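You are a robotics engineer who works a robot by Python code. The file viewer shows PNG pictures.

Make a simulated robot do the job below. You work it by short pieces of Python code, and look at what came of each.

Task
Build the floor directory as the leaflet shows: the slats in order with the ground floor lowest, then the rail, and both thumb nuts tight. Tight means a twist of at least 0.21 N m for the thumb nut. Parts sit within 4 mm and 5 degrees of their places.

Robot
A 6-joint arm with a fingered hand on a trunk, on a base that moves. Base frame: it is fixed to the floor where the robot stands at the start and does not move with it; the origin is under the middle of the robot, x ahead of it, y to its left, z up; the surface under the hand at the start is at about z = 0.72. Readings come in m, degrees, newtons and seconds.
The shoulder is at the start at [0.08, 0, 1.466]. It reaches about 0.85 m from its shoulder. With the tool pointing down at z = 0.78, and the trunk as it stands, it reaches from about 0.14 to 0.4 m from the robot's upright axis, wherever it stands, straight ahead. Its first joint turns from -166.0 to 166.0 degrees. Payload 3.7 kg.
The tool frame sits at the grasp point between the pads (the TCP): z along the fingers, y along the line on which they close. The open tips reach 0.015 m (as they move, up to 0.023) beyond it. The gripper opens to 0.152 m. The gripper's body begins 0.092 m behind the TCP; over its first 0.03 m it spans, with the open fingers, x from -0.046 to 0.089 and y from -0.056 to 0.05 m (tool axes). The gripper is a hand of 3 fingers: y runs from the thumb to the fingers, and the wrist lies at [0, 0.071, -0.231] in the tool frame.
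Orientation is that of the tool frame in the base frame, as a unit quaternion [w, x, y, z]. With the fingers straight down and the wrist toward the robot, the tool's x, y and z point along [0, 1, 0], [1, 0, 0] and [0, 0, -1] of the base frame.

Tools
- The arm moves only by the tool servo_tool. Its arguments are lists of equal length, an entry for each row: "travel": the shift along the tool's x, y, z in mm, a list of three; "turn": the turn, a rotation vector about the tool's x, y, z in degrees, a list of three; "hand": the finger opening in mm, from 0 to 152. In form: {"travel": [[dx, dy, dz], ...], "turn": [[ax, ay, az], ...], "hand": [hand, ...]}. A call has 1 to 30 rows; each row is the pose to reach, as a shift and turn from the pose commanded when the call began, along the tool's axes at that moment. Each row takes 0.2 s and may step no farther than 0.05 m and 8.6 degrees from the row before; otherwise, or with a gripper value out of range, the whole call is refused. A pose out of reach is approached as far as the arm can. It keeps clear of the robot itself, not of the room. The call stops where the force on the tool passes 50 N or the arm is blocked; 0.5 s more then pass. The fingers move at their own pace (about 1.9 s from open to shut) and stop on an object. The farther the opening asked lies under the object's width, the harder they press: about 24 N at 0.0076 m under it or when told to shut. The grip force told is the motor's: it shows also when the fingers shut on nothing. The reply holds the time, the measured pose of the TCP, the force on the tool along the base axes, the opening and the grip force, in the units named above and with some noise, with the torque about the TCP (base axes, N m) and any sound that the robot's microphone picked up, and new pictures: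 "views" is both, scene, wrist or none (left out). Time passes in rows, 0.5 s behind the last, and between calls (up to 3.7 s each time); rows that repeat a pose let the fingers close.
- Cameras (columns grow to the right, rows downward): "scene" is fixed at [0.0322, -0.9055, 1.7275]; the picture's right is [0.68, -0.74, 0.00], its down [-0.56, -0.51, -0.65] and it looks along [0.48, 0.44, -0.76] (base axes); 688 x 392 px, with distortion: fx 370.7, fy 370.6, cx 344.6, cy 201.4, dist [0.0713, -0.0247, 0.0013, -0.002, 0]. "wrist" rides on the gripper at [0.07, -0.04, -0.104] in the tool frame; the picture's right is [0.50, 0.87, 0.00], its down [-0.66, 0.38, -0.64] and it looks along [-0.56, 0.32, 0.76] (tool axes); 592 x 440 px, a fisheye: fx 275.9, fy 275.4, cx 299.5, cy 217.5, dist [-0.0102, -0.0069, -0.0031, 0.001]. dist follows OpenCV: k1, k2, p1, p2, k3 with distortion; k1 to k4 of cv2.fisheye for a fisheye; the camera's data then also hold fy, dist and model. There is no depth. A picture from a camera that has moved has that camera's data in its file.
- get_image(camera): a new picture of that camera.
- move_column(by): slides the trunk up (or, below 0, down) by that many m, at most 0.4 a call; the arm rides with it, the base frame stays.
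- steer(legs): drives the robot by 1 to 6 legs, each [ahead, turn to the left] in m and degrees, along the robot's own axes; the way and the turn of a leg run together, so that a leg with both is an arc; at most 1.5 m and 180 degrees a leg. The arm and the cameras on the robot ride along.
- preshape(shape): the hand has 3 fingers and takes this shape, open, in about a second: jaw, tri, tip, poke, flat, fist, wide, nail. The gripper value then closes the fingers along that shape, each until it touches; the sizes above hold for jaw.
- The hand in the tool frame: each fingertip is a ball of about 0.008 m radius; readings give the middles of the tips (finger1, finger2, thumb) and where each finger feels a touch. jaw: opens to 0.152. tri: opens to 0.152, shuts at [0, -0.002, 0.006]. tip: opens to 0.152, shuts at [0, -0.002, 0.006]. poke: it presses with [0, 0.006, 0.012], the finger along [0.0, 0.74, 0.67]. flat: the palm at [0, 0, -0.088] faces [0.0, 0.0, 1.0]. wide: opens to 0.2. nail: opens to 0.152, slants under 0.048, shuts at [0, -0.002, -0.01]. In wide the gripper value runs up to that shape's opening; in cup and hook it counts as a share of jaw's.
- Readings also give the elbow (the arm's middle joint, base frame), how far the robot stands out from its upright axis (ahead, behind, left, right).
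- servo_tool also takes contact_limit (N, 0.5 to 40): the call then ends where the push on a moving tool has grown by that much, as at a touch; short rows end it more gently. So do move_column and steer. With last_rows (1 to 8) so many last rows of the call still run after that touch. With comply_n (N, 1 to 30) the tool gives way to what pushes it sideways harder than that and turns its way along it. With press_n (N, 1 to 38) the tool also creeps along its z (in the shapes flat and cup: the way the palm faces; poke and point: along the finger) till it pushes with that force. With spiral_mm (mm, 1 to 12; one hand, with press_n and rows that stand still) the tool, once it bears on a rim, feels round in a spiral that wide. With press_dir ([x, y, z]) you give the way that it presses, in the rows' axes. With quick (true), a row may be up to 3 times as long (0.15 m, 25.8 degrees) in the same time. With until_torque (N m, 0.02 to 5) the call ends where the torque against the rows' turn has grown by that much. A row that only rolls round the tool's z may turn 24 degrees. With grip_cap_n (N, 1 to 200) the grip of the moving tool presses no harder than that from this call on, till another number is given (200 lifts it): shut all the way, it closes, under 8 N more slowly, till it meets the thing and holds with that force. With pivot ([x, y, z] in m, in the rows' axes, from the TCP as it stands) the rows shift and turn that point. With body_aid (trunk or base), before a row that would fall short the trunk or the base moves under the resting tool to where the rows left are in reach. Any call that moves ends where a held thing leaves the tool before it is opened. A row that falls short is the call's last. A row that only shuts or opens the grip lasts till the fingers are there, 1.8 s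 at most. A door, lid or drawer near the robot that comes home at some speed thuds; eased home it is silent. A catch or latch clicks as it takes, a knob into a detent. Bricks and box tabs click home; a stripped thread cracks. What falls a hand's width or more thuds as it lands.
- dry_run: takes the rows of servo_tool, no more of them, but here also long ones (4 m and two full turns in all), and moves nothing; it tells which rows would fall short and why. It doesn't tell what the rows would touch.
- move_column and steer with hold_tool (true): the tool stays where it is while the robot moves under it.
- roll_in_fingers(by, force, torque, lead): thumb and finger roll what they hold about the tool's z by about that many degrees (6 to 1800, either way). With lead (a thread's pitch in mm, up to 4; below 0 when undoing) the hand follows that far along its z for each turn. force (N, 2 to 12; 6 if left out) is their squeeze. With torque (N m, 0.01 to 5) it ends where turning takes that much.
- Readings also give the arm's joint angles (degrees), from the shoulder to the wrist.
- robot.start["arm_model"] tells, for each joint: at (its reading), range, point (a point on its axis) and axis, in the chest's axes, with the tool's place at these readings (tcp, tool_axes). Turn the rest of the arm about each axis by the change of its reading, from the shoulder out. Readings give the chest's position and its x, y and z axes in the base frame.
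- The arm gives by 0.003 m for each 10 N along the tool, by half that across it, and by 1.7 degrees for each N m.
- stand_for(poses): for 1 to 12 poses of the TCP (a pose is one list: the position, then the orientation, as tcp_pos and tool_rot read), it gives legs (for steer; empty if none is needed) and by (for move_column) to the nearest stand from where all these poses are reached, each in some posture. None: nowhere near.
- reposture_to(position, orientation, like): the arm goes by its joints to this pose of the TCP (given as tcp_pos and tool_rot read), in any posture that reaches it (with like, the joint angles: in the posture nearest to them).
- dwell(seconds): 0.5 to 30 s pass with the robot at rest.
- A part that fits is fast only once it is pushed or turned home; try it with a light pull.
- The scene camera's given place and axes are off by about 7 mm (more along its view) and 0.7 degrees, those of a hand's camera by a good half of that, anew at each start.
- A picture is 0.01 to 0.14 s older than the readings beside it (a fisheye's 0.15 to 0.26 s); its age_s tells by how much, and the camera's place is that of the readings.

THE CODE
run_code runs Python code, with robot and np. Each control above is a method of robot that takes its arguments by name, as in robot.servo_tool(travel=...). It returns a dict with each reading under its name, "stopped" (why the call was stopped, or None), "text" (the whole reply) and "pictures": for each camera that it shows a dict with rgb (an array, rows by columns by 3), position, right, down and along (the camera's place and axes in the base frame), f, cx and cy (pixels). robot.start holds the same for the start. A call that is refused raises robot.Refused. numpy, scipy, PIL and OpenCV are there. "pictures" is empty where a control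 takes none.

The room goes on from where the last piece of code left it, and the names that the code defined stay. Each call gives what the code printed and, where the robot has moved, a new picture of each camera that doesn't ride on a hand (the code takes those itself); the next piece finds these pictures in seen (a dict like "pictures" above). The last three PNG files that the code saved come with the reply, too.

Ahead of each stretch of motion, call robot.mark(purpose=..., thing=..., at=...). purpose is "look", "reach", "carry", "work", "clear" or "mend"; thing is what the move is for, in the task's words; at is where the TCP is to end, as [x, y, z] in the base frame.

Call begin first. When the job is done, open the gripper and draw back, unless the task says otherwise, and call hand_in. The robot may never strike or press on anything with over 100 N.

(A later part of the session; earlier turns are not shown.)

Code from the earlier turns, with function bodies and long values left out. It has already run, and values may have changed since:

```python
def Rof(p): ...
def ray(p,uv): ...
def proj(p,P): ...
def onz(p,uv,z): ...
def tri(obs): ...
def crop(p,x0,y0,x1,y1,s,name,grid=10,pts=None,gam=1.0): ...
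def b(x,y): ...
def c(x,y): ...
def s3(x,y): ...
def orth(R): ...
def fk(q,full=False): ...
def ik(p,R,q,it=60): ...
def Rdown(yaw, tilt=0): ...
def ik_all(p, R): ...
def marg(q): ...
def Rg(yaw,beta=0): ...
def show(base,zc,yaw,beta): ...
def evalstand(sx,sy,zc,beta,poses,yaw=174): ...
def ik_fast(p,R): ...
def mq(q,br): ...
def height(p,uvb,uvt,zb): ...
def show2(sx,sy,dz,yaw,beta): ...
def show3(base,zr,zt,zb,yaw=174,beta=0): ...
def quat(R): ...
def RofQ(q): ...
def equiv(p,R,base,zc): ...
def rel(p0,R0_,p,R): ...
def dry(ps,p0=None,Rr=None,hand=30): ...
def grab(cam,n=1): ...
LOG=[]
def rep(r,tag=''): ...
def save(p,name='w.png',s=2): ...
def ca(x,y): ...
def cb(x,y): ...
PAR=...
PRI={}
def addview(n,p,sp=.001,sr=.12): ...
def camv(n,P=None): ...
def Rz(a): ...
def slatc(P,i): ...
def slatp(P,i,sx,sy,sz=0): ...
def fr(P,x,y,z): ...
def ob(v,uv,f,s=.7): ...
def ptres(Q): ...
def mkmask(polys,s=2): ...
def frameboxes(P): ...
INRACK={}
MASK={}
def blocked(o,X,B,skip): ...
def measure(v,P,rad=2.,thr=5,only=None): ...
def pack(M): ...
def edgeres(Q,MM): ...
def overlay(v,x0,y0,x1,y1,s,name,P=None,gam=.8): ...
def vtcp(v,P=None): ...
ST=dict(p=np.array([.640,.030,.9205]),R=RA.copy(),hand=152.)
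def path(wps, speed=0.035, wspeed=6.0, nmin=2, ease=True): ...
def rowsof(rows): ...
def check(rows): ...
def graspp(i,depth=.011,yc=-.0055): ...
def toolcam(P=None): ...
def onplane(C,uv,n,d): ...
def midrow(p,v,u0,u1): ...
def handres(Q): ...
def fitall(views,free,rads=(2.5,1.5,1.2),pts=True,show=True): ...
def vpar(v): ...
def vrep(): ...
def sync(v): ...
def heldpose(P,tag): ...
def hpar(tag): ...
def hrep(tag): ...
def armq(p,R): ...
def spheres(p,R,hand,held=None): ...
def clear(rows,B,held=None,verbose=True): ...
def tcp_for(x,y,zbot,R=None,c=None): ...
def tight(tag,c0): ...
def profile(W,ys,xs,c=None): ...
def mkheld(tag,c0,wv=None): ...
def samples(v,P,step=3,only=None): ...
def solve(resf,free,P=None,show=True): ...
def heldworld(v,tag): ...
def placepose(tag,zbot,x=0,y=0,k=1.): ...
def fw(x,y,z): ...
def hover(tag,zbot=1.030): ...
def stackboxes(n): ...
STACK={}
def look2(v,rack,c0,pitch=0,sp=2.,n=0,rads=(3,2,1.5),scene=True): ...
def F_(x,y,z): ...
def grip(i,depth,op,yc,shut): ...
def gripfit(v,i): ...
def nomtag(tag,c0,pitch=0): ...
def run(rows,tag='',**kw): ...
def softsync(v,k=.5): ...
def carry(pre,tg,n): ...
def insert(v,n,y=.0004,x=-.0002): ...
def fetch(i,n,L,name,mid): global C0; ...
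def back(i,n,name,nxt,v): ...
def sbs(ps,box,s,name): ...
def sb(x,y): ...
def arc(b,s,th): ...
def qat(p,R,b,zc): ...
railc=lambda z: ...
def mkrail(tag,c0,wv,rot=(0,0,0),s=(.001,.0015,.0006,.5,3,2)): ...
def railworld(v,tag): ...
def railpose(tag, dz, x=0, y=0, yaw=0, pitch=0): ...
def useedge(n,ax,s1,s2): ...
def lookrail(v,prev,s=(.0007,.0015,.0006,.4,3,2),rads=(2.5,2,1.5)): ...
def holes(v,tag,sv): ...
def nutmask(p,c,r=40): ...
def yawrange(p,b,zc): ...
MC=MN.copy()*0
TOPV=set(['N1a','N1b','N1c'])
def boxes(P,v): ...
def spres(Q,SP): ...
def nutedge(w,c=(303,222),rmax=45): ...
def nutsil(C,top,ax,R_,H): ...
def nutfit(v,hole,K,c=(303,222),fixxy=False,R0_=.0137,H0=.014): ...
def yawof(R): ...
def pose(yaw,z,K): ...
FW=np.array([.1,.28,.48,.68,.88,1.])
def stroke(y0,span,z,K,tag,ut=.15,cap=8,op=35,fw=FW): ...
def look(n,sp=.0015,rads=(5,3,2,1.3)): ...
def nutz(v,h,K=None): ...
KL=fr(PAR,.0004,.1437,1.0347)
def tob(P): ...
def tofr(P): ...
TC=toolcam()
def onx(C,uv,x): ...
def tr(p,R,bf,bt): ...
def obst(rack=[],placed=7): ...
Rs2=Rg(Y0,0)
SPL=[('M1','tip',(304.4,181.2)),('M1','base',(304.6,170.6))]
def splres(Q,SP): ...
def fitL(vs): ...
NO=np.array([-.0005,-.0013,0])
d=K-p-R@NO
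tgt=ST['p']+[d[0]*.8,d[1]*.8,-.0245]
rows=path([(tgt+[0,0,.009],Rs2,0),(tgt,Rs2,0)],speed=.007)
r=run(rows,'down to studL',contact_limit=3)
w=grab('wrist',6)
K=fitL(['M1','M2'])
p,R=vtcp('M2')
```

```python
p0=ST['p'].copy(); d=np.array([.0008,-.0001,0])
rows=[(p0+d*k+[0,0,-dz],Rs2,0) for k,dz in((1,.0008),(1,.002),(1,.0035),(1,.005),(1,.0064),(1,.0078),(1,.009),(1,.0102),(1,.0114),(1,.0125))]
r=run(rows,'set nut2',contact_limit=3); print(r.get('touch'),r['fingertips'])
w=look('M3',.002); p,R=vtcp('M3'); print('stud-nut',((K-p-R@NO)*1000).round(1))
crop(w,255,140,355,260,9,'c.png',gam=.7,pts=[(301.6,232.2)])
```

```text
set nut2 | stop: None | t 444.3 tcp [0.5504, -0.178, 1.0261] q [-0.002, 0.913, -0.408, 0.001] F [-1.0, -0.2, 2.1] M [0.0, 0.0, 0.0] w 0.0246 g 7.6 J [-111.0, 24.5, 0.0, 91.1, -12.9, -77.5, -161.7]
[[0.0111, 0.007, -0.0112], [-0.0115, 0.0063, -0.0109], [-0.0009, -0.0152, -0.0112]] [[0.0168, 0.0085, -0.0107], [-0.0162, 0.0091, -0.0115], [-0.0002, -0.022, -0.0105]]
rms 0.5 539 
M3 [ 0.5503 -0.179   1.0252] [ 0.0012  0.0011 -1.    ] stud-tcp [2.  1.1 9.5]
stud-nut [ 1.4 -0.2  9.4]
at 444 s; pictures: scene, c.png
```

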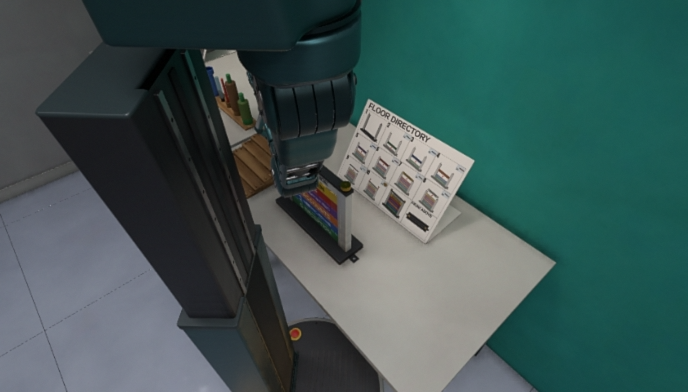

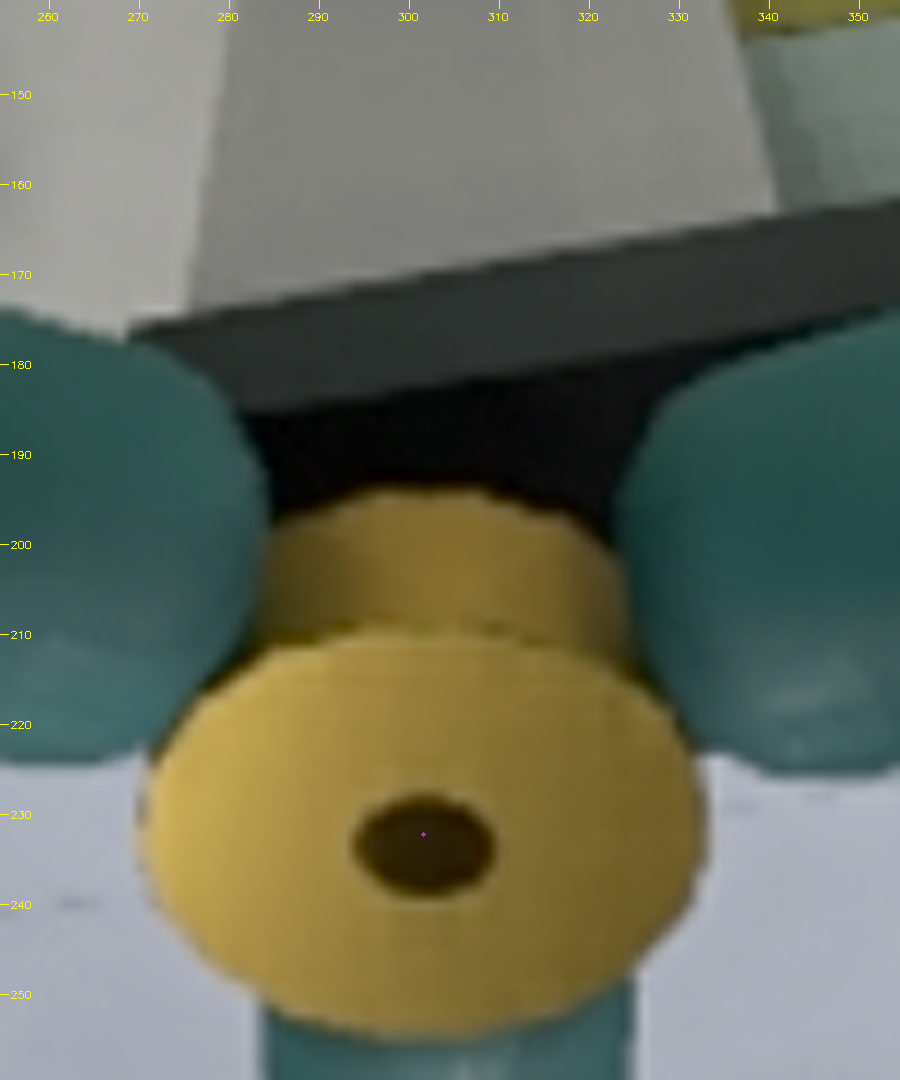

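```python
robot.mark(purpose='work',thing='second thumb nut',at=[0.5516,-0.178,1.024])
print('top',nutz('M3',(301.8,233.4)))
zs=float(ST['p'][2]); K2=np.array([.5516,-.1781,0]); print(zs)
rows=path([(np.array([K2[0],K2[1],zs-.0002]),Rg(137,0),0)],wspeed=8.0)
r=run(rows,'start nut2',until_torque=.15); print(r.get('touch'))
zs=zs-.0002
if not r['stopped'] and np.linalg.norm(r['ft_force'])<8:
    for i in range(2,5):
        r=stroke(-135,88,zs,K2,'L%d'%i); print('   ',r.get('touch'),r.get('sound'))
        if r['stopped'] or np.linalg.norm(r['ft_force'])>8 or r['moment'][2]>.11: break
w=look('M4',.002); crop(w,255,150,355,270,9,'c.png',gam=.7); save(w,'w.png')
```

```text
top [ 0.5523 -0.1782  1.0434]
1.0247
start nut2 | stop: None | t 447.4 tcp [0.549, -0.1762, 1.0259] q [0.001, -0.397, 0.918, 0.0] F [-3.9, 1.2, 3.2] M [0.0, -0.03, 0.04] w 0.0241 g 7.7 J [-116.0, 40.7, 0.0, 61.5, -40.8, -112.0, -82.6]
[[0.0111, 0.0072, -0.0113], [-0.0116, 0.0062, -0.0109], [-0.0004, -0.0138, -0.0106]]
Traceback (most recent call last):
  File "code136", line 9, in <module>
    r=stroke(-135,88,zs,K2,'L%d'%i); print('   ',r.get('touch'),r.get('sound'))
  File "code106", line 8, in stroke
    r=robot.servo_tool(**rowsof(rows)); LOG.append((tag+'b',r))
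Refused: row 3 steps farther than a row can; nothing moved
at 447 s; pictures: scene
```

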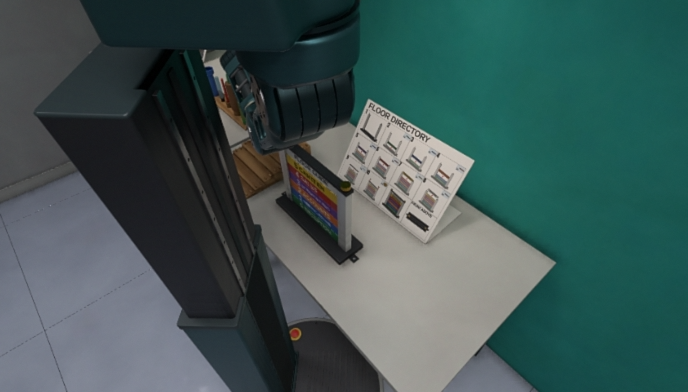

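```python
BW=np.array([.22,.485,.75,1.])
w=look('M4',.002); crop(w,255,150,355,270,7,'c0.png',gam=.7)
for i in range(2,5):
    r=stroke(-135,88,zs,K2,'L%d'%i); print('   ',r.get('touch'),r.get('sound'))
    if r['stopped'] or np.linalg.norm(r['ft_force'])>8 or r['moment'][2]>.11: break
w=look('M5',.002); crop(w,255,150,355,270,7,'c.png',gam=.7); save(w,'w.png')
```

```text
rms 0.45 160 
M4 [ 0.551  -0.1774  1.0255] [ 0.0074 -0.0054 -1.    ] stud-tcp [ 1.4 -0.5  9.2]
   back F [-0.2, 0.5, 0.4] M [0.0, -0.01, 0.01] [0.5518, -0.1777, 1.0263] w 0.0349
L2 | stop: None | t 452.8 tcp [0.5504, -0.1756, 1.0248] q [0.001, -0.399, 0.917, 0.0] F [-1.4, 1.7, 0.3] M [0.03, -0.02, -0.01] w 0.0236 g 7.8 J [-116.1, 40.4, 0.0, 61.8, -40.9, -111.9, -82.8]
    [[0.0121, 0.0064, -0.0113], [-0.0122, 0.006, -0.0098], [-0.0008, -0.0144, -0.0109]] None
   back F [-0.2, -0.4, -0.2] M [0.02, 0.0, 0.0] [0.5507, -0.1772, 1.0252] w 0.0339
L3 | stop: None | t 457.6 tcp [0.5508, -0.1757, 1.0244] q [0.001, -0.396, 0.918, -0.005] F [-0.3, 3.5, 1.1] M [-0.04, 0.01, 0.04] w 0.0237 g 8.3 J [-116.2, 40.7, 0.0, 61.2, -41.1, -112.1, -82.4]
    [[0.0124, 0.0042, -0.011], [-0.012, 0.0069, -0.0099], [-0.0009, -0.0135, -0.012]] None
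   back F [0.6, -0.2, -0.6] M [-0.02, -0.03, -0.01] [0.5508, -0.1762, 1.0248] w 0.0349
L4 | stop: None | t 462.1 tcp [0.5491, -0.1756, 1.0247] q [0.003, -0.398, 0.918, -0.001] F [-3.9, 3.4, -0.4] M [-0.03, -0.03, 0.01] w 0.0233 g 8.1 J [-116.1, 40.4, 0.0, 61.9, -40.9, -111.8, -82.7]
    [[0.0125, 0.0046, -0.0109], [-0.0129, 0.0043, -0.0108], [-0.0005, -0.0138, -0.011]] None
rms 0.73 56 
M5 [ 0.5536 -0.1792  1.023 ] [ 0.0066 -0.0025 -1.    ] stud-tcp [-1.2  1.3 11.7]
at 462 s; pictures: scene, c0.png, c.png, w.png
```

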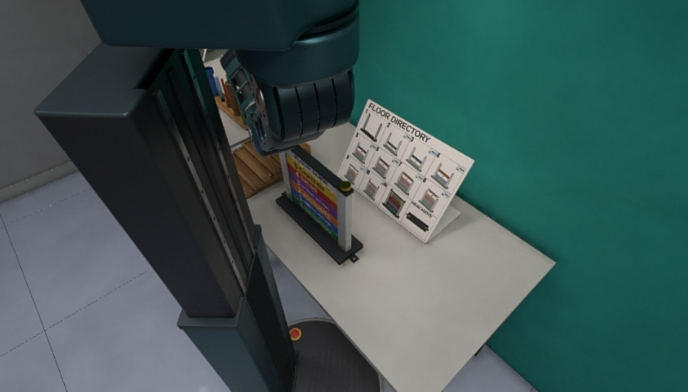

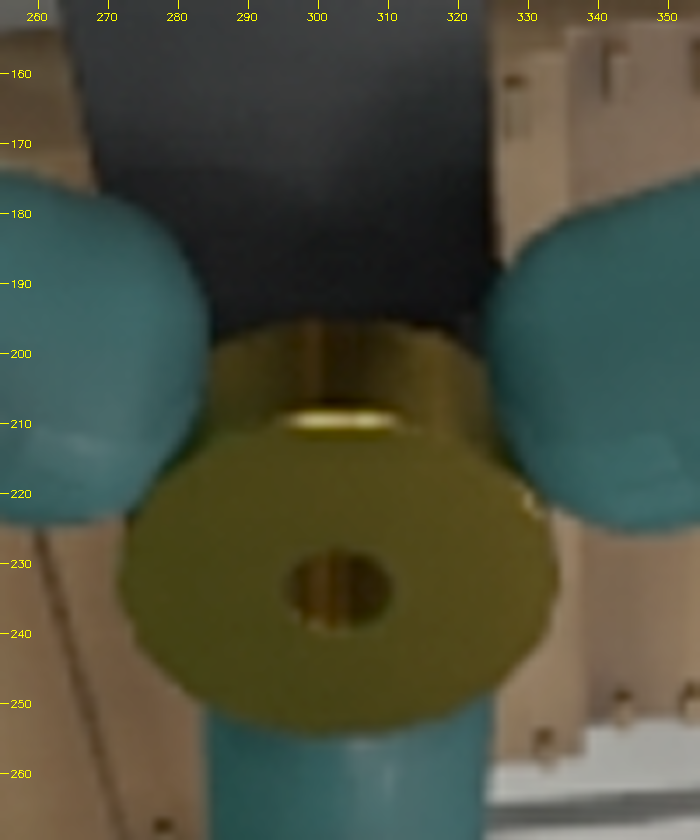

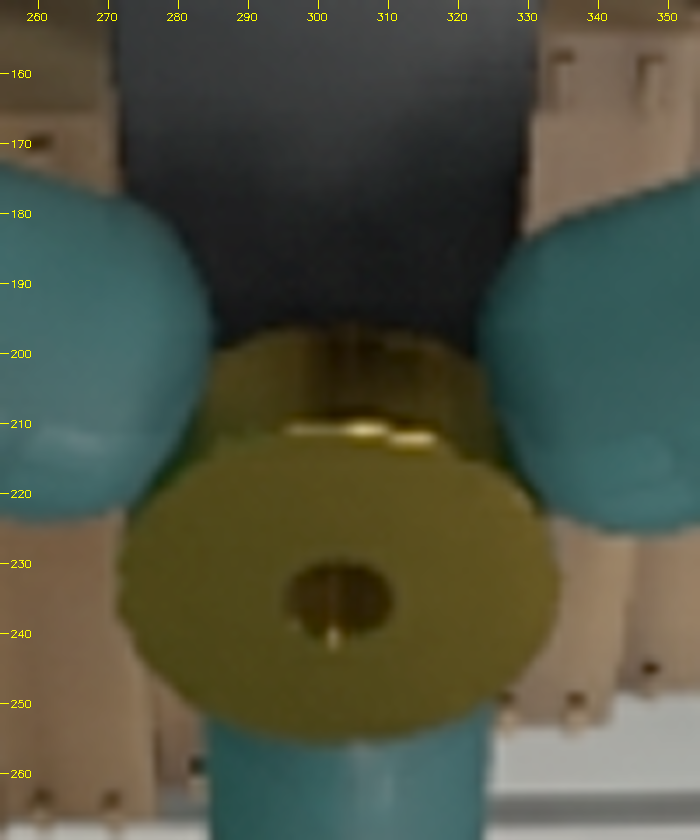

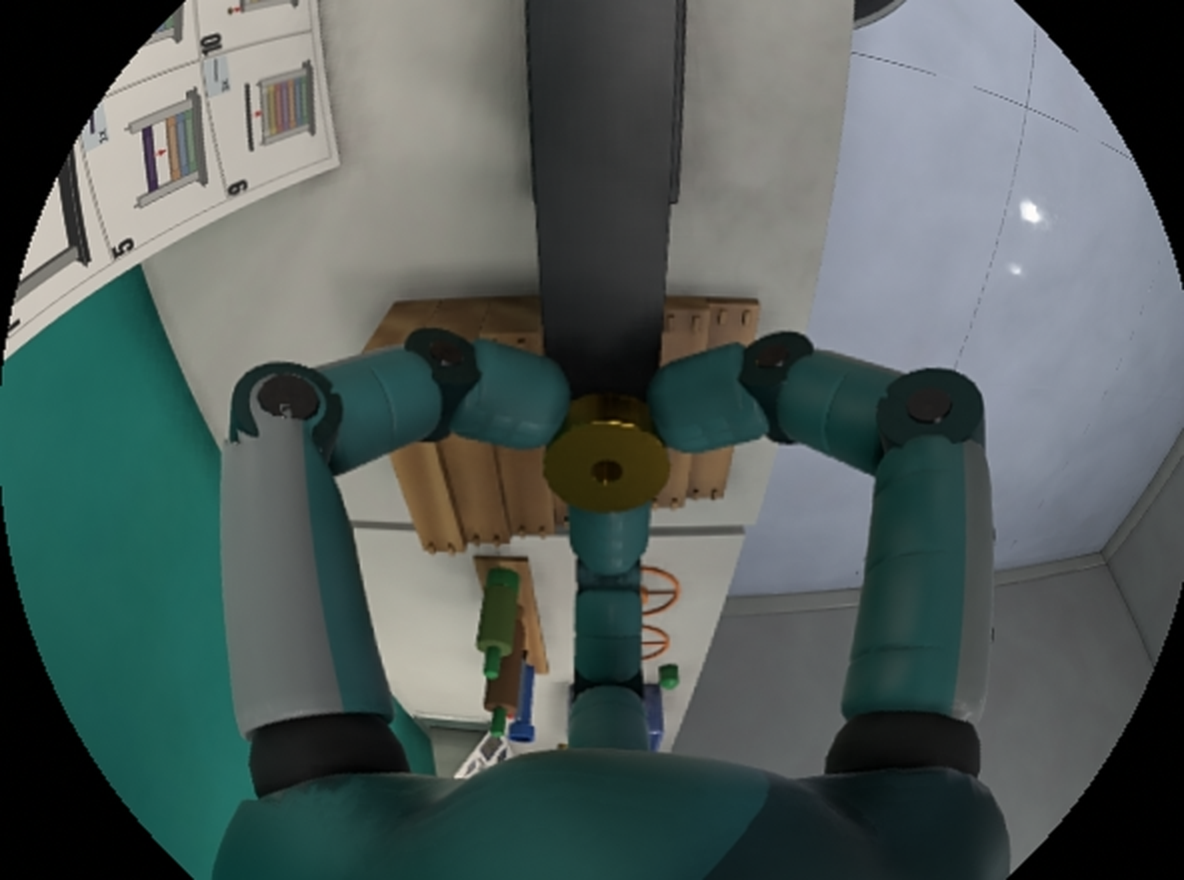

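```python
def back(y0,op=35):
    ycur=yawof(ST['R']); d=(y0-ycur)%360; p1=ST['p'].copy()
    return run([(p1,ST['R'],op)]+[(p1,Rg(ycur+d*k,0),op) for k in BW]+[(p1,Rg(y0,0),op)],'back')
r=back(-135)
w=look('M6',.002); crop(w,255,150,355,270,9,'c.png',gam=.7)
```

```text
back | stop: None | t 465.0 tcp [0.5512, -0.1772, 1.0255] q [-0.004, 0.924, -0.383, 0.001] F [-0.1, -0.9, 0.1] M [0.0, 0.02, -0.01] w 0.0345 g 0.0 J [-110.4, 24.1, 0.0, 91.7, -10.6, -76.7, -165.0]
rms 0.55 516 
M6 [ 0.5517 -0.1792  1.0253] [ 0.0036  0.0039 -1.    ] stud-tcp [0.7 1.2 9.4]
at 465 s; pictures: scene, c.png
```

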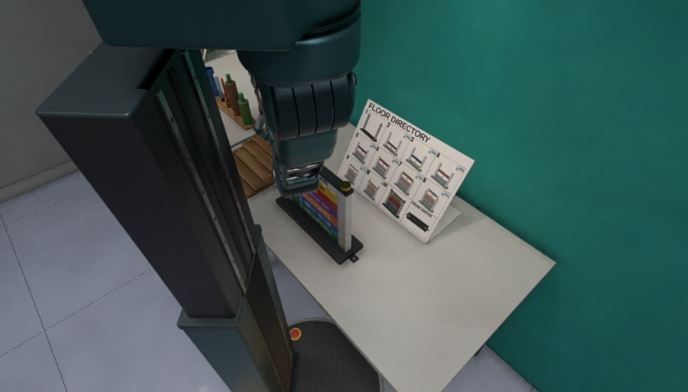

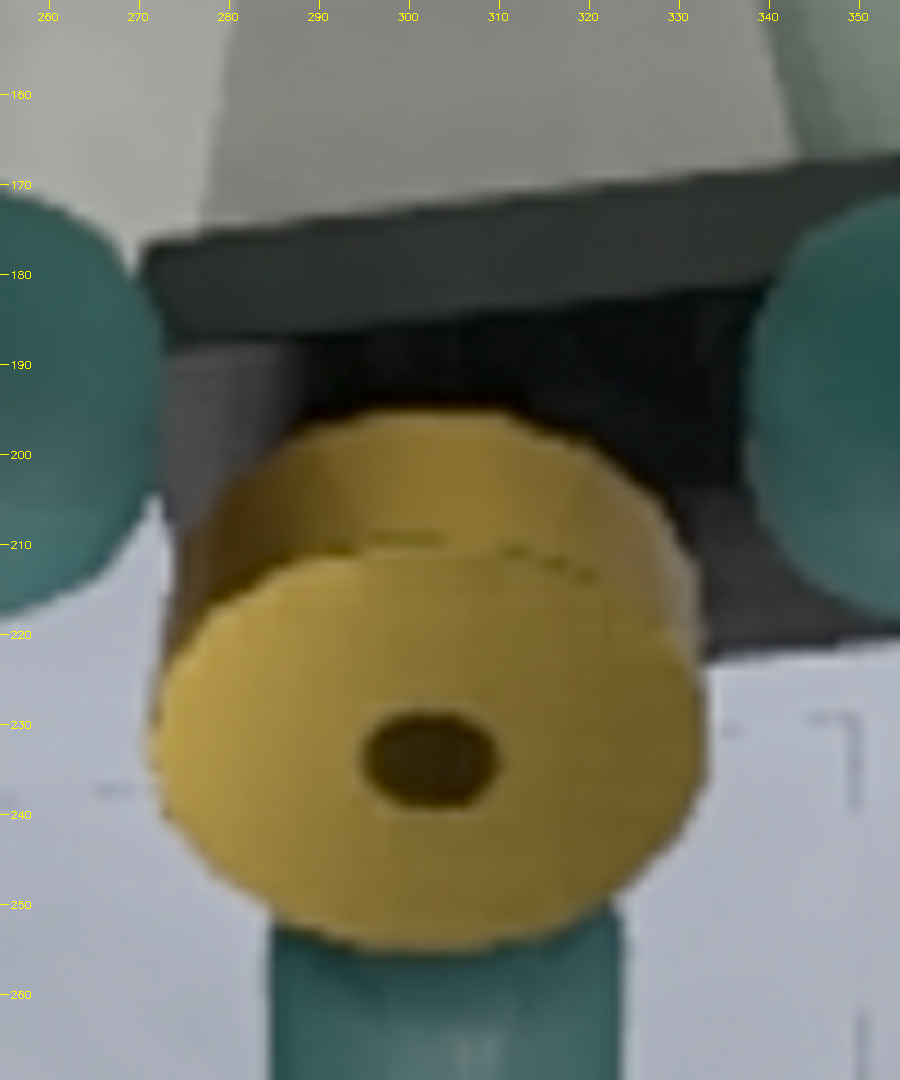

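```python
z6=nutz('M6',(302.4,233.8)); print(z6)
def fwd(y0,span,tag,ut=.15,cap=8,fw=FW):
    p1=ST['p'].copy(); return run([(p1,Rg(y0,0),0)]+[(p1,Rg(y0-span*k,0),0) for k in fw],tag,grip_cap_n=cap,until_torque=ut)
if z6[2]<1.0430:
    r=fwd(-135,88,'L5')
    for i in range(6,17):
        if r['stopped'] or np.linalg.norm(r['ft_force'])>8 or r['moment'][2]>.105: break
        r=stroke(-135,88,zs,K2,'L%d'%i); print('   ',r.get('touch'),r.get('sound'))
    w=grab('wrist',3); crop(w,255,150,355,270,7,'c.png',gam=.7)
```

```text
[ 0.5523 -0.1782  1.0424]
L5 | stop: None | t 467.3 tcp [0.5495, -0.176, 1.0258] q [0.002, -0.395, 0.919, -0.002] F [-3.8, 1.8, 0.5] M [-0.03, -0.05, 0.02] w 0.024 g 8.7 J [-116.1, 40.6, 0.0, 61.4, -41.0, -112.0, -82.3]
   back F [0.5, -0.2, -0.6] M [0.02, 0.02, -0.01] [0.5505, -0.1758, 1.0258] w 0.0342
L6 | stop: None | t 472.2 tcp [0.551, -0.1761, 1.025] q [0.002, -0.399, 0.917, -0.002] F [-1.3, 1.5, 0.0] M [0.01, 0.02, 0.03] w 0.0235 g 5.9 J [-116.1, 40.5, 0.0, 61.7, -41.0, -111.8, -82.8]
    [[0.0113, 0.0057, -0.01], [-0.0116, 0.0072, -0.0096], [0.0015, -0.0143, -0.0095]] None
   back F [-1.1, 0.0, 1.4] M [0.03, 0.01, 0.03] [0.5498, -0.1768, 1.0257] w 0.0342
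L7 | stop: None | t 476.7 tcp [0.5494, -0.1769, 1.0246] q [0.003, -0.398, 0.918, -0.001] F [-1.3, 1.8, 0.5] M [-0.02, -0.03, 0.05] w 0.0234 g 8.5 J [-116.2, 40.3, 0.0, 61.9, -41.1, -112.0, -82.5]
    [[0.0099, 0.0072, -0.0104], [-0.01, 0.0075, -0.0111], [-0.0007, -0.0149, -0.0108]] None
   back F [-0.1, 0.5, -0.3] M [-0.03, 0.02, 0.03] [0.5511, -0.1776, 1.0252] w 0.034
L8 | stop: None | t 481.2 tcp [0.5505, -0.1777, 1.0249] q [0.0, -0.397, 0.918, -0.004] F [-2.9, 2.1, 0.4] M [-0.02, -0.01, 0.01] w 0.0227 g 7.9 J [-116.1, 40.6, 0.0, 61.4, -41.0, -112.1, -82.6]
    [[0.0098, 0.0079, -0.0099], [-0.0117, 0.007, -0.0099], [-0.0024, -0.0135, -0.011]] None
   back F [0.3, 0.6, 0.3] M [0.02, -0.02, -0.02] [0.5496, -0.1773, 1.0251] w 0.0348
L9 | stop: None | t 486.3 tcp [0.5513, -0.1784, 1.0247] q [0.0, -0.397, 0.918, -0.001] F [-2.0, 3.2, 0.6] M [-0.03, -0.03, -0.02] w 0.0234 g 7.8 J [-116.0, 40.5, 0.0, 61.8, -40.9, -112.2, -82.8]
    [[0.0115, 0.0079, -0.0101], [-0.0126, 0.0069, -0.0097], [-0.001, -0.0132, -0.0116]] None
   back F [0.2, -0.1, 0.1] M [0.01, 0.0, 0.01] [0.5524, -0.1772, 1.0233] w 0.0353
L10 | stop: None | t 491.0 tcp [0.5493, -0.1776, 1.0236] q [0.0, -0.399, 0.917, 0.0] F [-1.0, -1.8, 0.7] M [0.03, -0.01, 0.05] w 0.0235 g 8.0 J [-116.1, 40.3, 0.0, 61.8, -40.8, -111.7, -82.7]
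    [[0.009, 0.0068, -0.0109], [-0.0133, 0.0075, -0.0112], [-0.0021, -0.0138, -0.0112]] None
   back F [0.5, 1.1, -0.2] M [0.04, -0.01, -0.01] [0.5508, -0.177, 1.0251] w 0.0337
L11 | stop: None | t 495.7 tcp [0.5509, -0.1774, 1.0248] q [0.002, -0.397, 0.918, -0.002] F [-1.6, 1.8, -0.7] M [-0.04, -0.04, 0.04] w 0.0236 g 7.7 J [-116.1, 40.5, 0.0, 61.8, -40.9, -112.1, -82.7]
    [[0.0105, 0.0067, -0.0106], [-0.0117, 0.006, -0.0098], [-0.0007, -0.0135, -0.0114]] None
   back F [0.1, 0.2, -0.1] M [0.02, 0.01, 0.01] [0.5502, -0.178, 1.0261] w 0.0342
L12 | stop: None | t 500.2 tcp [0.5499, -0.1753, 1.0255] q [0.002, -0.398, 0.917, 0.0] F [-1.5, 2.6, 1.1] M [-0.03, -0.03, 0.03] w 0.023 g 7.9 J [-116.1, 40.2, 0.0, 62.2, -40.9, -112.1, -82.7]
    [[0.011, 0.006, -0.0106], [-0.0116, 0.0058, -0.0099], [-0.0016, -0.014, -0.0101]] None
   back F [-0.3, 0.4, 0.0] M [0.02, -0.02, 0.02] [0.5495, -0.1772, 1.0251] w 0.0349
L13 | stop: None | t 504.9 tcp [0.5498, -0.1757, 1.0239] q [0.003, -0.397, 0.918, -0.002] F [-3.2, 4.2, 0.1] M [-0.05, 0.0, 0.02] w 0.0235 g 8.0 J [-116.1, 40.6, 0.0, 61.5, -41.0, -111.9, -82.4]
    [[0.0115, 0.0049, -0.0098], [-0.013, 0.0069, -0.0114], [-0.0003, -0.0139, -0.0109]] None
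   back F [-0.6, 0.0, 0.0] M [-0.02, 0.01, -0.02] [0.5496, -0.1762, 1.0242] w 0.0347
L14 | stop: None | t 510.0 tcp [0.5489, -0.1762, 1.0253] q [0.001, -0.396, 0.918, -0.002] F [-2.0, 3.0, -0.3] M [-0.06, -0.04, 0.01] w 0.0242 g 7.7 J [-116.2, 40.7, 0.0, 61.2, -40.9, -112.1, -82.2]
    [[0.0112, 0.005, -0.011], [-0.0135, 0.005, -0.0103], [0.0013, -0.015, -0.0115]] None
   back F [0.8, -0.3, 1.0] M [-0.03, 0.03, 0.03] [0.5501, -0.1781, 1.0264] w 0.0346
L15 | stop: None | t 514.5 tcp [0.5507, -0.176, 1.0247] q [0.003, -0.398, 0.917, -0.001] F [-1.0, 1.9, 0.4] M [-0.04, -0.03, 0.01] w 0.0238 g 8.2 J [-116.1, 40.4, 0.0, 61.9, -40.9, -111.9, -82.7]
    [[0.0109, 0.0058, -0.0112], [-0.012, 0.0076, -0.0113], [0.0008, -0.0143, -0.0107]] None
   back F [0.5, -0.6, -0.3] M [-0.02, -0.01, -0.02] [0.5512, -0.1764, 1.0249] w 0.0346
L16 | stop: None | t 519.3 tcp [0.5512, -0.1763, 1.0246] q [0.0, -0.4, 0.917, -0.001] F [-0.2, -1.0, 0.0] M [-0.01, 0.02, 0.04] w 0.0233 g 6.0 J [-116.0, 40.5, 0.0, 61.7, -40.8, -111.7, -82.9]
    [[0.011, 0.0062, -0.0102], [-0.0109, 0.008, -0.0101], [0.0019, -0.0143, -0.0097]] None
at 519 s; pictures: scene, c.png
```

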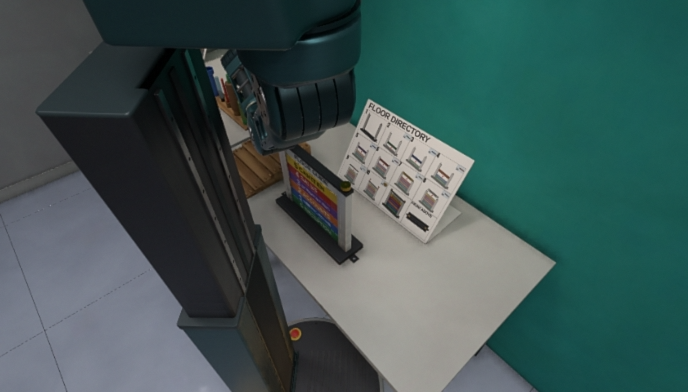

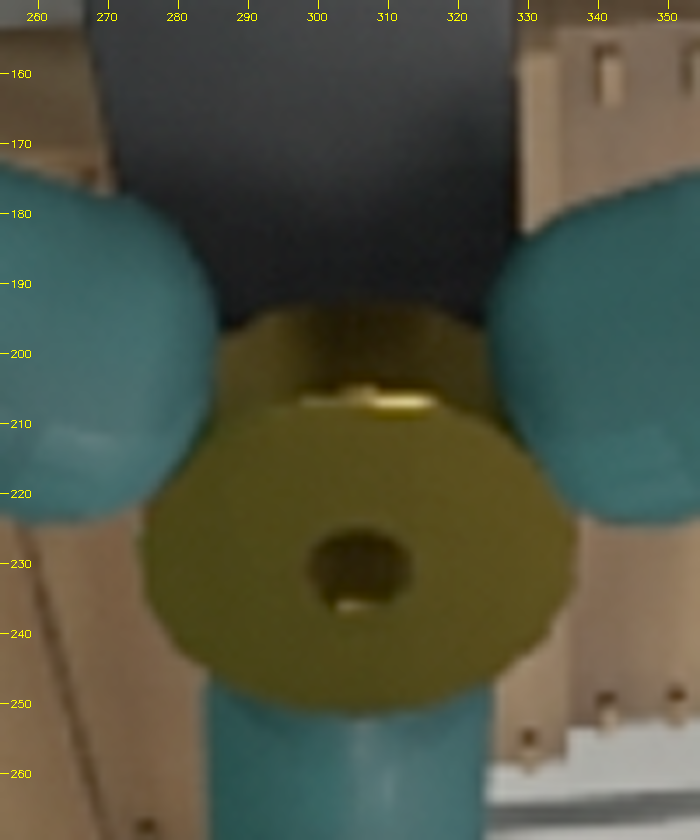

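```python
r=stroke(-135,88,zs,K2,'L17'); print('   ',r.get('touch'),r.get('sound'))
r=back(-135)
w=look('M7',.002); crop(w,255,150,355,270,9,'c.png',gam=.7)
```

```text
back F [0.7, 0.3, -0.1] M [0.01, -0.01, -0.01] [0.552, -0.1774, 1.026] w 0.0336
L17 | stop: None | t 523.9 tcp [0.5508, -0.1758, 1.0254] q [0.001, -0.399, 0.917, -0.001] F [-1.6, 1.0, 0.2] M [0.0, -0.02, 0.03] w 0.0237 g 5.5 J [-116.1, 40.5, 0.0, 61.8, -40.9, -112.0, -82.9]
    [[0.0106, 0.0072, -0.0104], [-0.0121, 0.0081, -0.0103], [-0.0001, -0.0148, -0.0109]] None
back | stop: None | t 526.3 tcp [0.551, -0.1771, 1.0265] q [0.0, 0.924, -0.383, 0.001] F [0.6, -1.2, -0.9] M [-0.01, 0.02, -0.01] w 0.0342 g 0.0 J [-110.5, 24.5, 0.0, 91.2, -10.7, -77.0, -165.0]
rms 0.53 528 
M7 [ 0.5509 -0.1782  1.0252] [ 0.0022 -0.0035 -1.    ] stud-tcp [1.5 0.2 9.5]
at 526 s; pictures: scene, c.png
```

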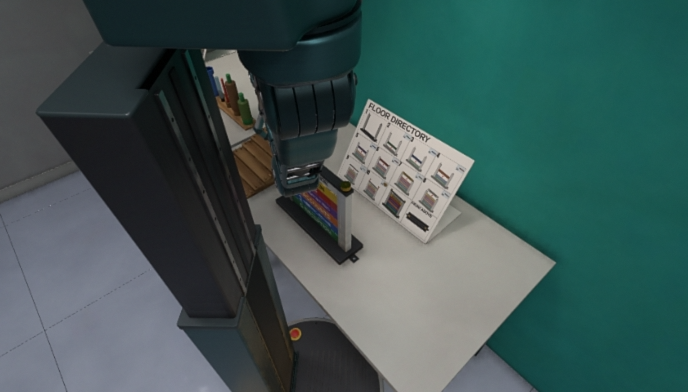

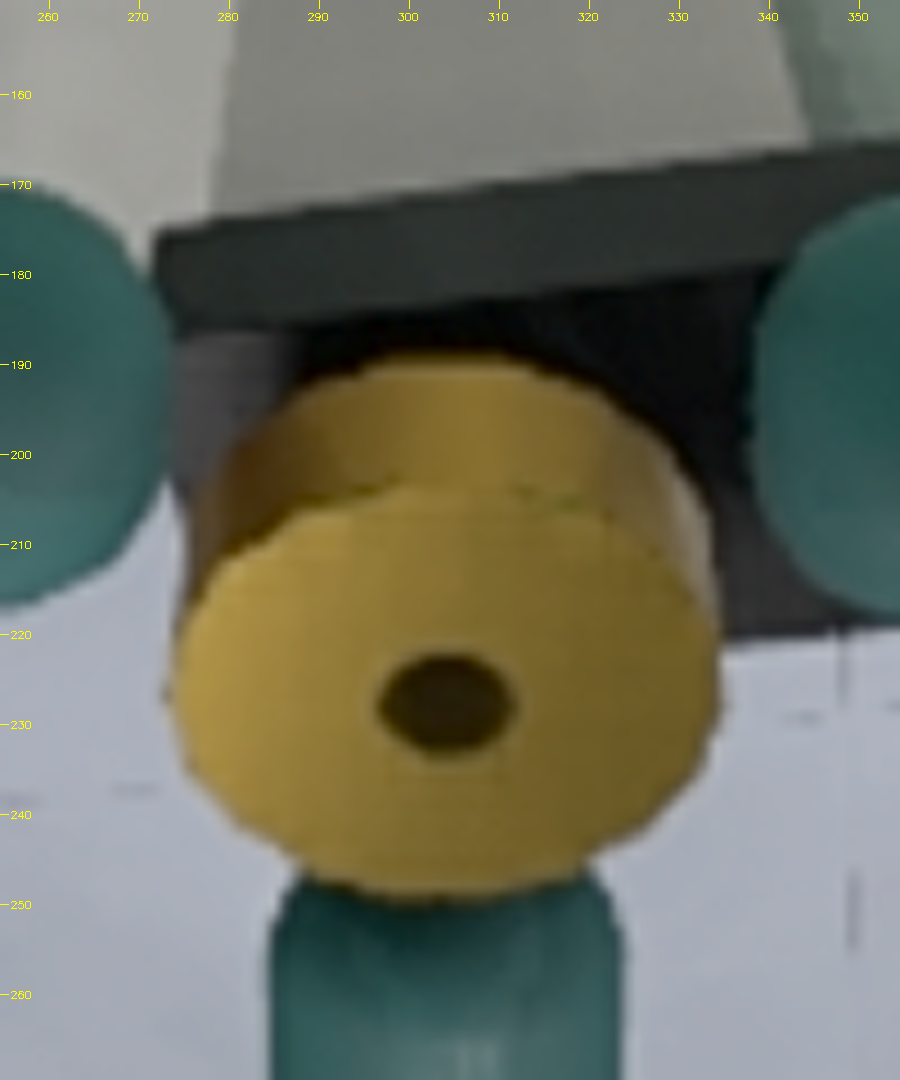

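```python
print(nutz('M7',(304.2,227.8)))
def firm(tag):
    p1=ST['p'].copy(); p1[2]=1.0238
    rows=[(p1,Rg(-135,0),35)] if abs(p1[2]-ST['p'][2])>1e-4 else []
    rows+=[(p1,Rg(-135,0),0)]+[(p1,Rg(-135-88*k,0),0) for k in np.arange(1,23)/22]
    r=run(rows,tag,grip_cap_n=24,until_torque=.30); print(r.get('touch'),r.get('sound'),yawof(RofQ(r['tool_rot']))); return r
r=firm('firm L18')
```

```text
[ 0.5523 -0.1782  1.0396]
firm L18 | stop: None | t 532.0 tcp [0.5502, -0.178, 1.0241] q [-0.002, -0.4, 0.916, -0.001] F [-2.5, 1.0, -0.2] M [-0.02, 0.02, 0.05] w 0.0212 g 24.3 J [-116.0, 40.4, 0.0, 61.6, -40.8, -111.8, -83.0]
[[0.0104, 0.0073, -0.0115], [-0.0122, 0.007, -0.0099], [-0.001, -0.0142, -0.0106]] None 137.0
at 532 s; pictures: scene
```

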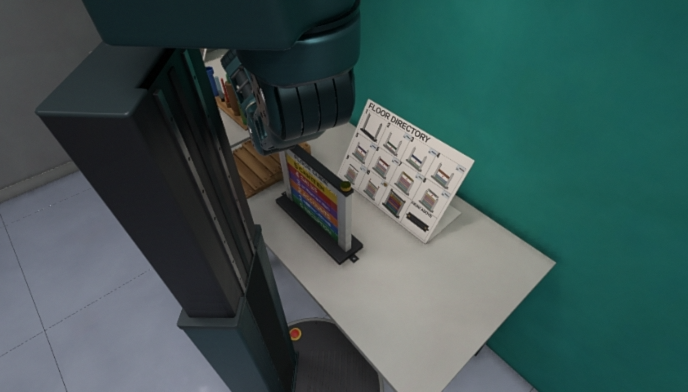

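```python
def back2(y0,op=35):
    ycur=yawof(ST['R']); d=(y0-ycur)%360; p1=ST['p'].copy()
    return run([(p1,ST['R'],op)]+[(p1,Rg(ycur+d*k,0),op) for k in BW],'back')
r=back2(-135)
if not r['stopped']: r=firm('firm L19')
```

```text
back | stop: None | t 534.4 tcp [0.5501, -0.176, 1.0246] q [-0.001, 0.924, -0.382, 0.001] F [0.5, -0.3, -0.7] M [0.01, -0.04, 0.02] w 0.0347 g 0.0 J [-110.5, 24.3, 0.0, 91.1, -10.6, -76.6, -165.0]
firm L19 | stop: None | t 541.1 tcp [0.5502, -0.1778, 1.0229] q [0.001, -0.403, 0.915, 0.0] F [-2.3, -0.8, 0.1] M [0.0, -0.05, 0.22] w 0.0219 g 23.8 J [-116.1, 40.3, 0.0, 61.8, -40.8, -111.6, -83.2]
[[0.0098, 0.0069, -0.0109], [-0.0119, 0.0076, -0.011], [-0.0009, -0.013, -0.012]] None 137.5
at 541 s; pictures: scene
```

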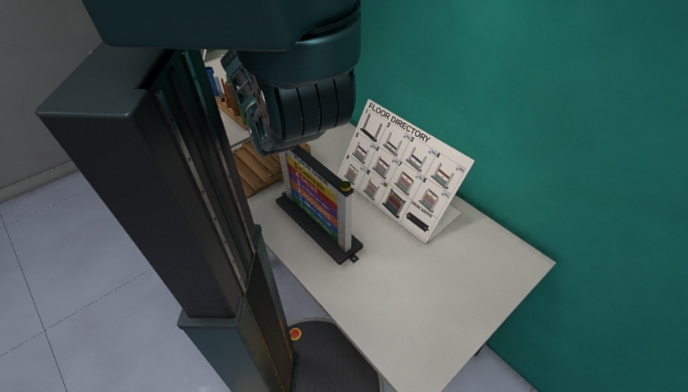

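```python
r=back2(-165)
p1=ST['p'].copy()
rows=[(p1,Rg(-165,0),0)]+[(p1,Rg(-165-a,0),0) for a in np.arange(3,55,3)]
r=run(rows,'tighten2',grip_cap_n=24,until_torque=.31); print(r.get('touch'),r.get('sound'),yawof(RofQ(r['tool_rot'])))
Ms=[r['moment']]
for i in range(2): r=robot.dwell(seconds=.5); Ms.append(r['moment'])
print(Ms,np.mean(Ms,0),r['mean force'])
w=look('M8',.002); crop(w,255,150,355,270,9,'c.png',gam=.7); save(w,'w.png')
```

```text
back | stop: None | t 543.5 tcp [0.551, -0.1769, 1.0251] q [-0.001, 0.794, -0.608, 0.0] F [0.1, -0.7, -0.7] M [0.02, 0.0, -0.02] w 0.0352 g 0.0 J [-114.4, 27.6, 0.0, 85.5, -29.5, -85.3, -135.0]
tighten2 | stop: stopped in row 11: the torque grew by the amount asked; the commanded pose is now the measured one | t 547.4 tcp [0.5508, -0.1785, 1.0237] q [0.002, -0.645, 0.764, 0.004] F [-0.5, -2.4, 0.4] M [0.03, -0.03, 0.09] w 0.0225 g 24.1 J [-116.0, 32.1, 0.0, 77.4, -38.6, -96.3, -112.6]
[[0.0085, 0.0074, -0.0108], [-0.0129, 0.0069, -0.011], [-0.0013, -0.0126, -0.0118]] None 170.5
[[0.03, -0.03, 0.09], [0.06, 0.01, 0.17], [-0.01, -0.02, 0.15]] [ 0.0267 -0.0133  0.1367] [-0.26, -0.98, -0.03]
rms 0.51 336 
M8 [ 0.5517 -0.1796  1.0234] [-0.0057  0.0047 -1.    ] stud-tcp [ 0.7  1.6 11.3]
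at 548 s; pictures: scene, c.png, w.png
```

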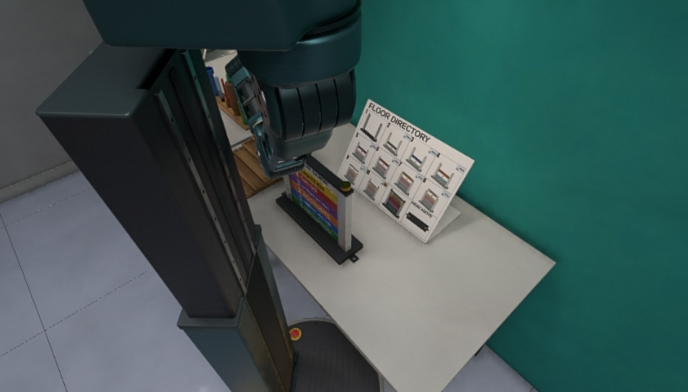

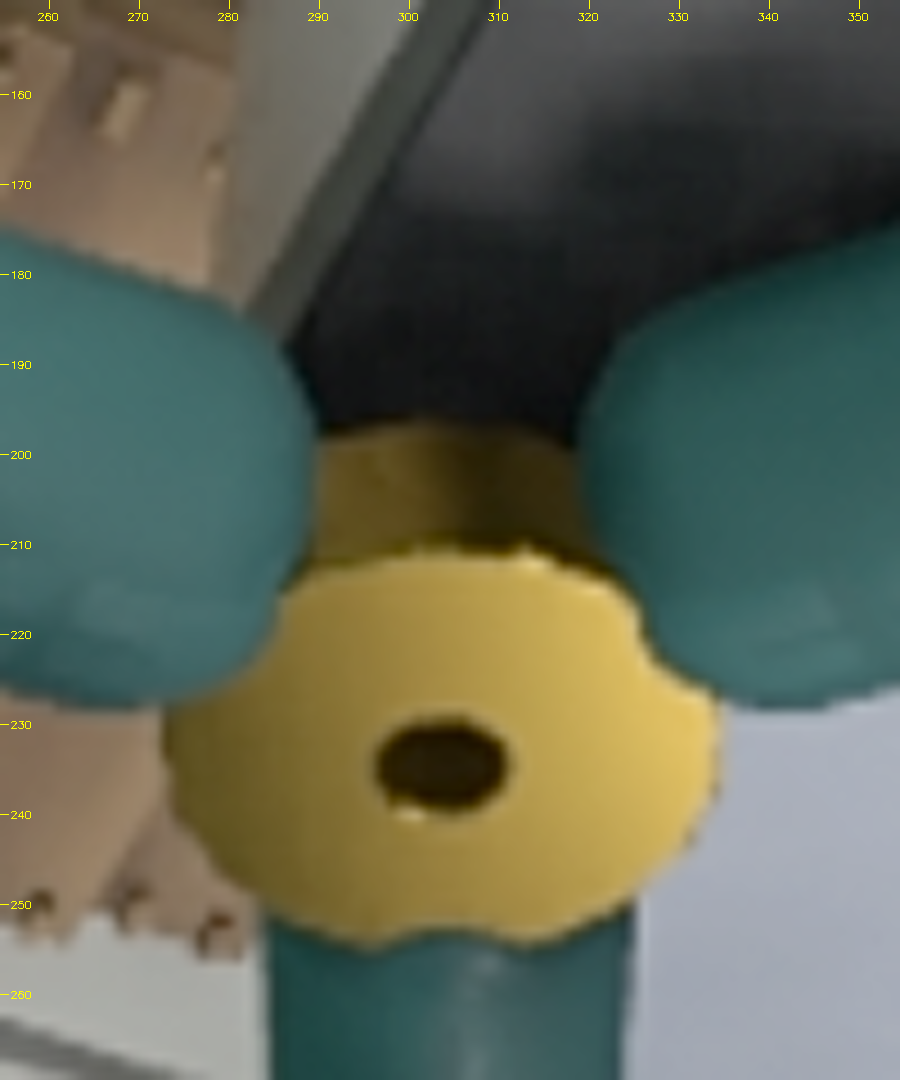

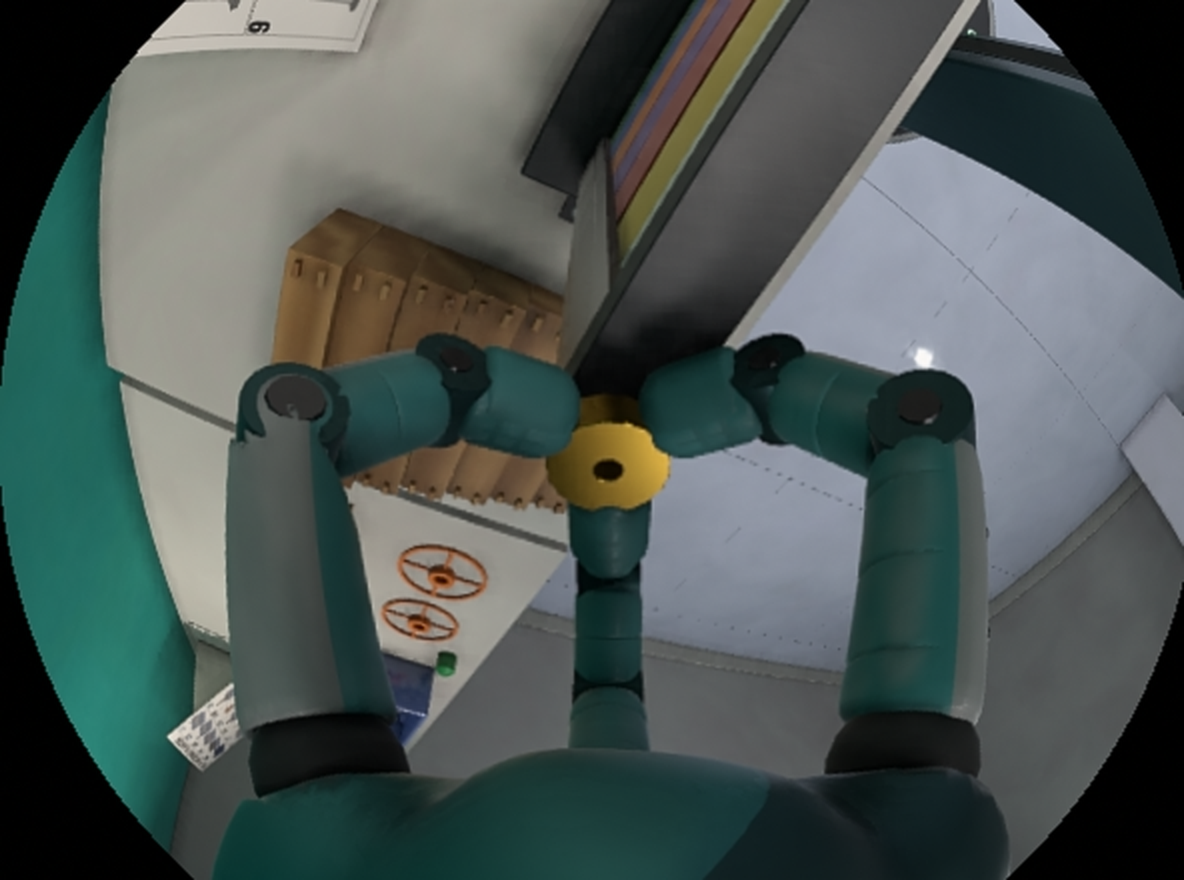

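```python
r=robot.servo_tool(travel=[[0,0,0]]*4,turn=[[0,0,a] for a in(1.2,2.4,3.4,4)],hand=[0]*4); rep(r,'prove2'); print(r.get('touch'),r.get('sound'),yawof(RofQ(r['tool_rot'])))
Ms=[r['moment']]
for i in range(2): r=robot.dwell(seconds=.5); Ms.append(r['moment'])
print(Ms,np.mean(Ms,0),r['mean force'])
print([ (t,l['text'].split('\n')[-1]) for t,l in LOG if 'sound' in l['text'] or 'crack' in l['text']])
```

```text
prove2 | stop: None | t 549.7 tcp [0.5506, -0.1785, 1.0237] q [0.0, -0.62, 0.785, 0.003] F [-1.8, -3.5, 0.6] M [0.04, 0.01, 0.29] w 0.022 g 24.2 J [-116.1, 33.0, 0.0, 75.7, -39.4, -98.1, -109.3]
[[0.0096, 0.0073, -0.0107], [-0.013, 0.0066, -0.0108], [-0.0011, -0.0119, -0.0123]] None 166.5
[[0.04, 0.01, 0.29], [0.04, -0.02, 0.35], [0.08, -0.03, 0.32]] [ 0.0533 -0.0133  0.32  ] [-0.3, -3.41, 0.67]
[]
at 551 s; pictures: scene
```

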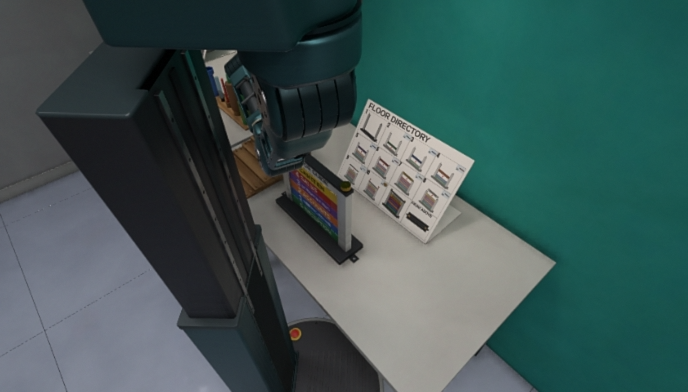

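```python
ST.update(p=np.array(r['tcp_pos']),R=RofQ(r['tool_rot']),hand=0)
E=np.array([.385,-.105,1.12])
robot.mark(purpose='clear',thing='second thumb nut',at=[float(x) for x in E])
p0=ST['p'].copy(); Rc=ST['R']
rows=[(p0,Rc,40)]+path([(p0+[0,0,.032],Rg(172,0),42),(p0+[-.045,.02,.075],Rg(195,0),55),(E,Rg(228,0),70)],speed=.03,wspeed=7)
rows=[(p,R,max(h,40)) for p,R,h in rows]
_o=obst(); _o['nut2']=(np.array([*KL[:2],1.031]),np.eye(3),np.array([.014,.014,.008]))
clear(rows,_o); d=robot.dry_run(**rowsof(rows)); print(d['text'])
if 'every row is in reach' in d['text']:
    r=run(rows,'draw back',grip_cap_n=200); print(r.get('sound'),r.get('touch'))
    w=grab('wrist',4); save(w,'w.png'); s=grab('scene',6); crop(s,250,110,400,280,6,'s.png',grid=20,gam=.8)
```

```text
[ 0.551 -0.178  1.024] clr -4 ('finger', 'toprail') [-116.   33.   75.  -39.  -98. -109.]
[ 0.551 -0.178  1.035] clr -5 ('finger', 'toprail') [-116.   33.   77.  -39.  -99. -112.]
[ 0.55  -0.178  1.058] clr 3 ('finger', 'nut2') [-116.   34.   82.  -39. -100. -119.]
[ 0.543 -0.175  1.074] clr 15 ('finger', 'nut2') [-116.   33.   87.  -37. -100. -126.]
[ 0.529 -0.169  1.087] clr 27 ('finger', 'nut2') [-118.   33.   90.  -35. -100. -131.]
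[ 0.511 -0.161  1.096] clr 38 ('finger', 'nut2') [-120.   33.   93.  -33.  -99. -136.]
[ 0.493 -0.153  1.103] clr 49 ('finger', 'nut2') [-122.   33.   95.  -31.  -99. -140.]
[ 0.473 -0.144  1.109] clr 63 ('finger', 'nut2') [-124.   33.   96.  -29.  -99. -144.]
[ 0.449 -0.133  1.114] clr 84 ('finger', 'nut2') [-126.   33.   97.  -27.  -98. -147.]
[ 0.422 -0.121  1.118] clr 109 ('finger', 'nut2') [-129.   33.   97.  -25.  -97. -150.]
[ 0.395 -0.11   1.12 ] clr 131 ('finger', 'nut2') [-132.   34.   96.  -23.  -96. -152.]
[ 0.385 -0.105  1.12 ] clr 146 ('finger', 'nut2') [-133.   34.   96.  -22.  -96. -153.]
would fall short: row 11, 12 (row 11: the arm would meet the robot's body; short by 0.022 m and 5.0 degrees; no clear posture reaches the last pose from here; it does with the base -0.1 m ahead and 0.0 to the left; it does with the tool turned by [-11.0, 10.0, 0.0] degrees about the base axes; with body_aid the robot looks for a place from which the rows are in reach)
fingertips at the last pose, as now bent (base frame): [[0.391, -0.118, 1.131], [0.367, -0.099, 1.131], [0.398, -0.089, 1.132]]
at 551 s; pictures: scene
```

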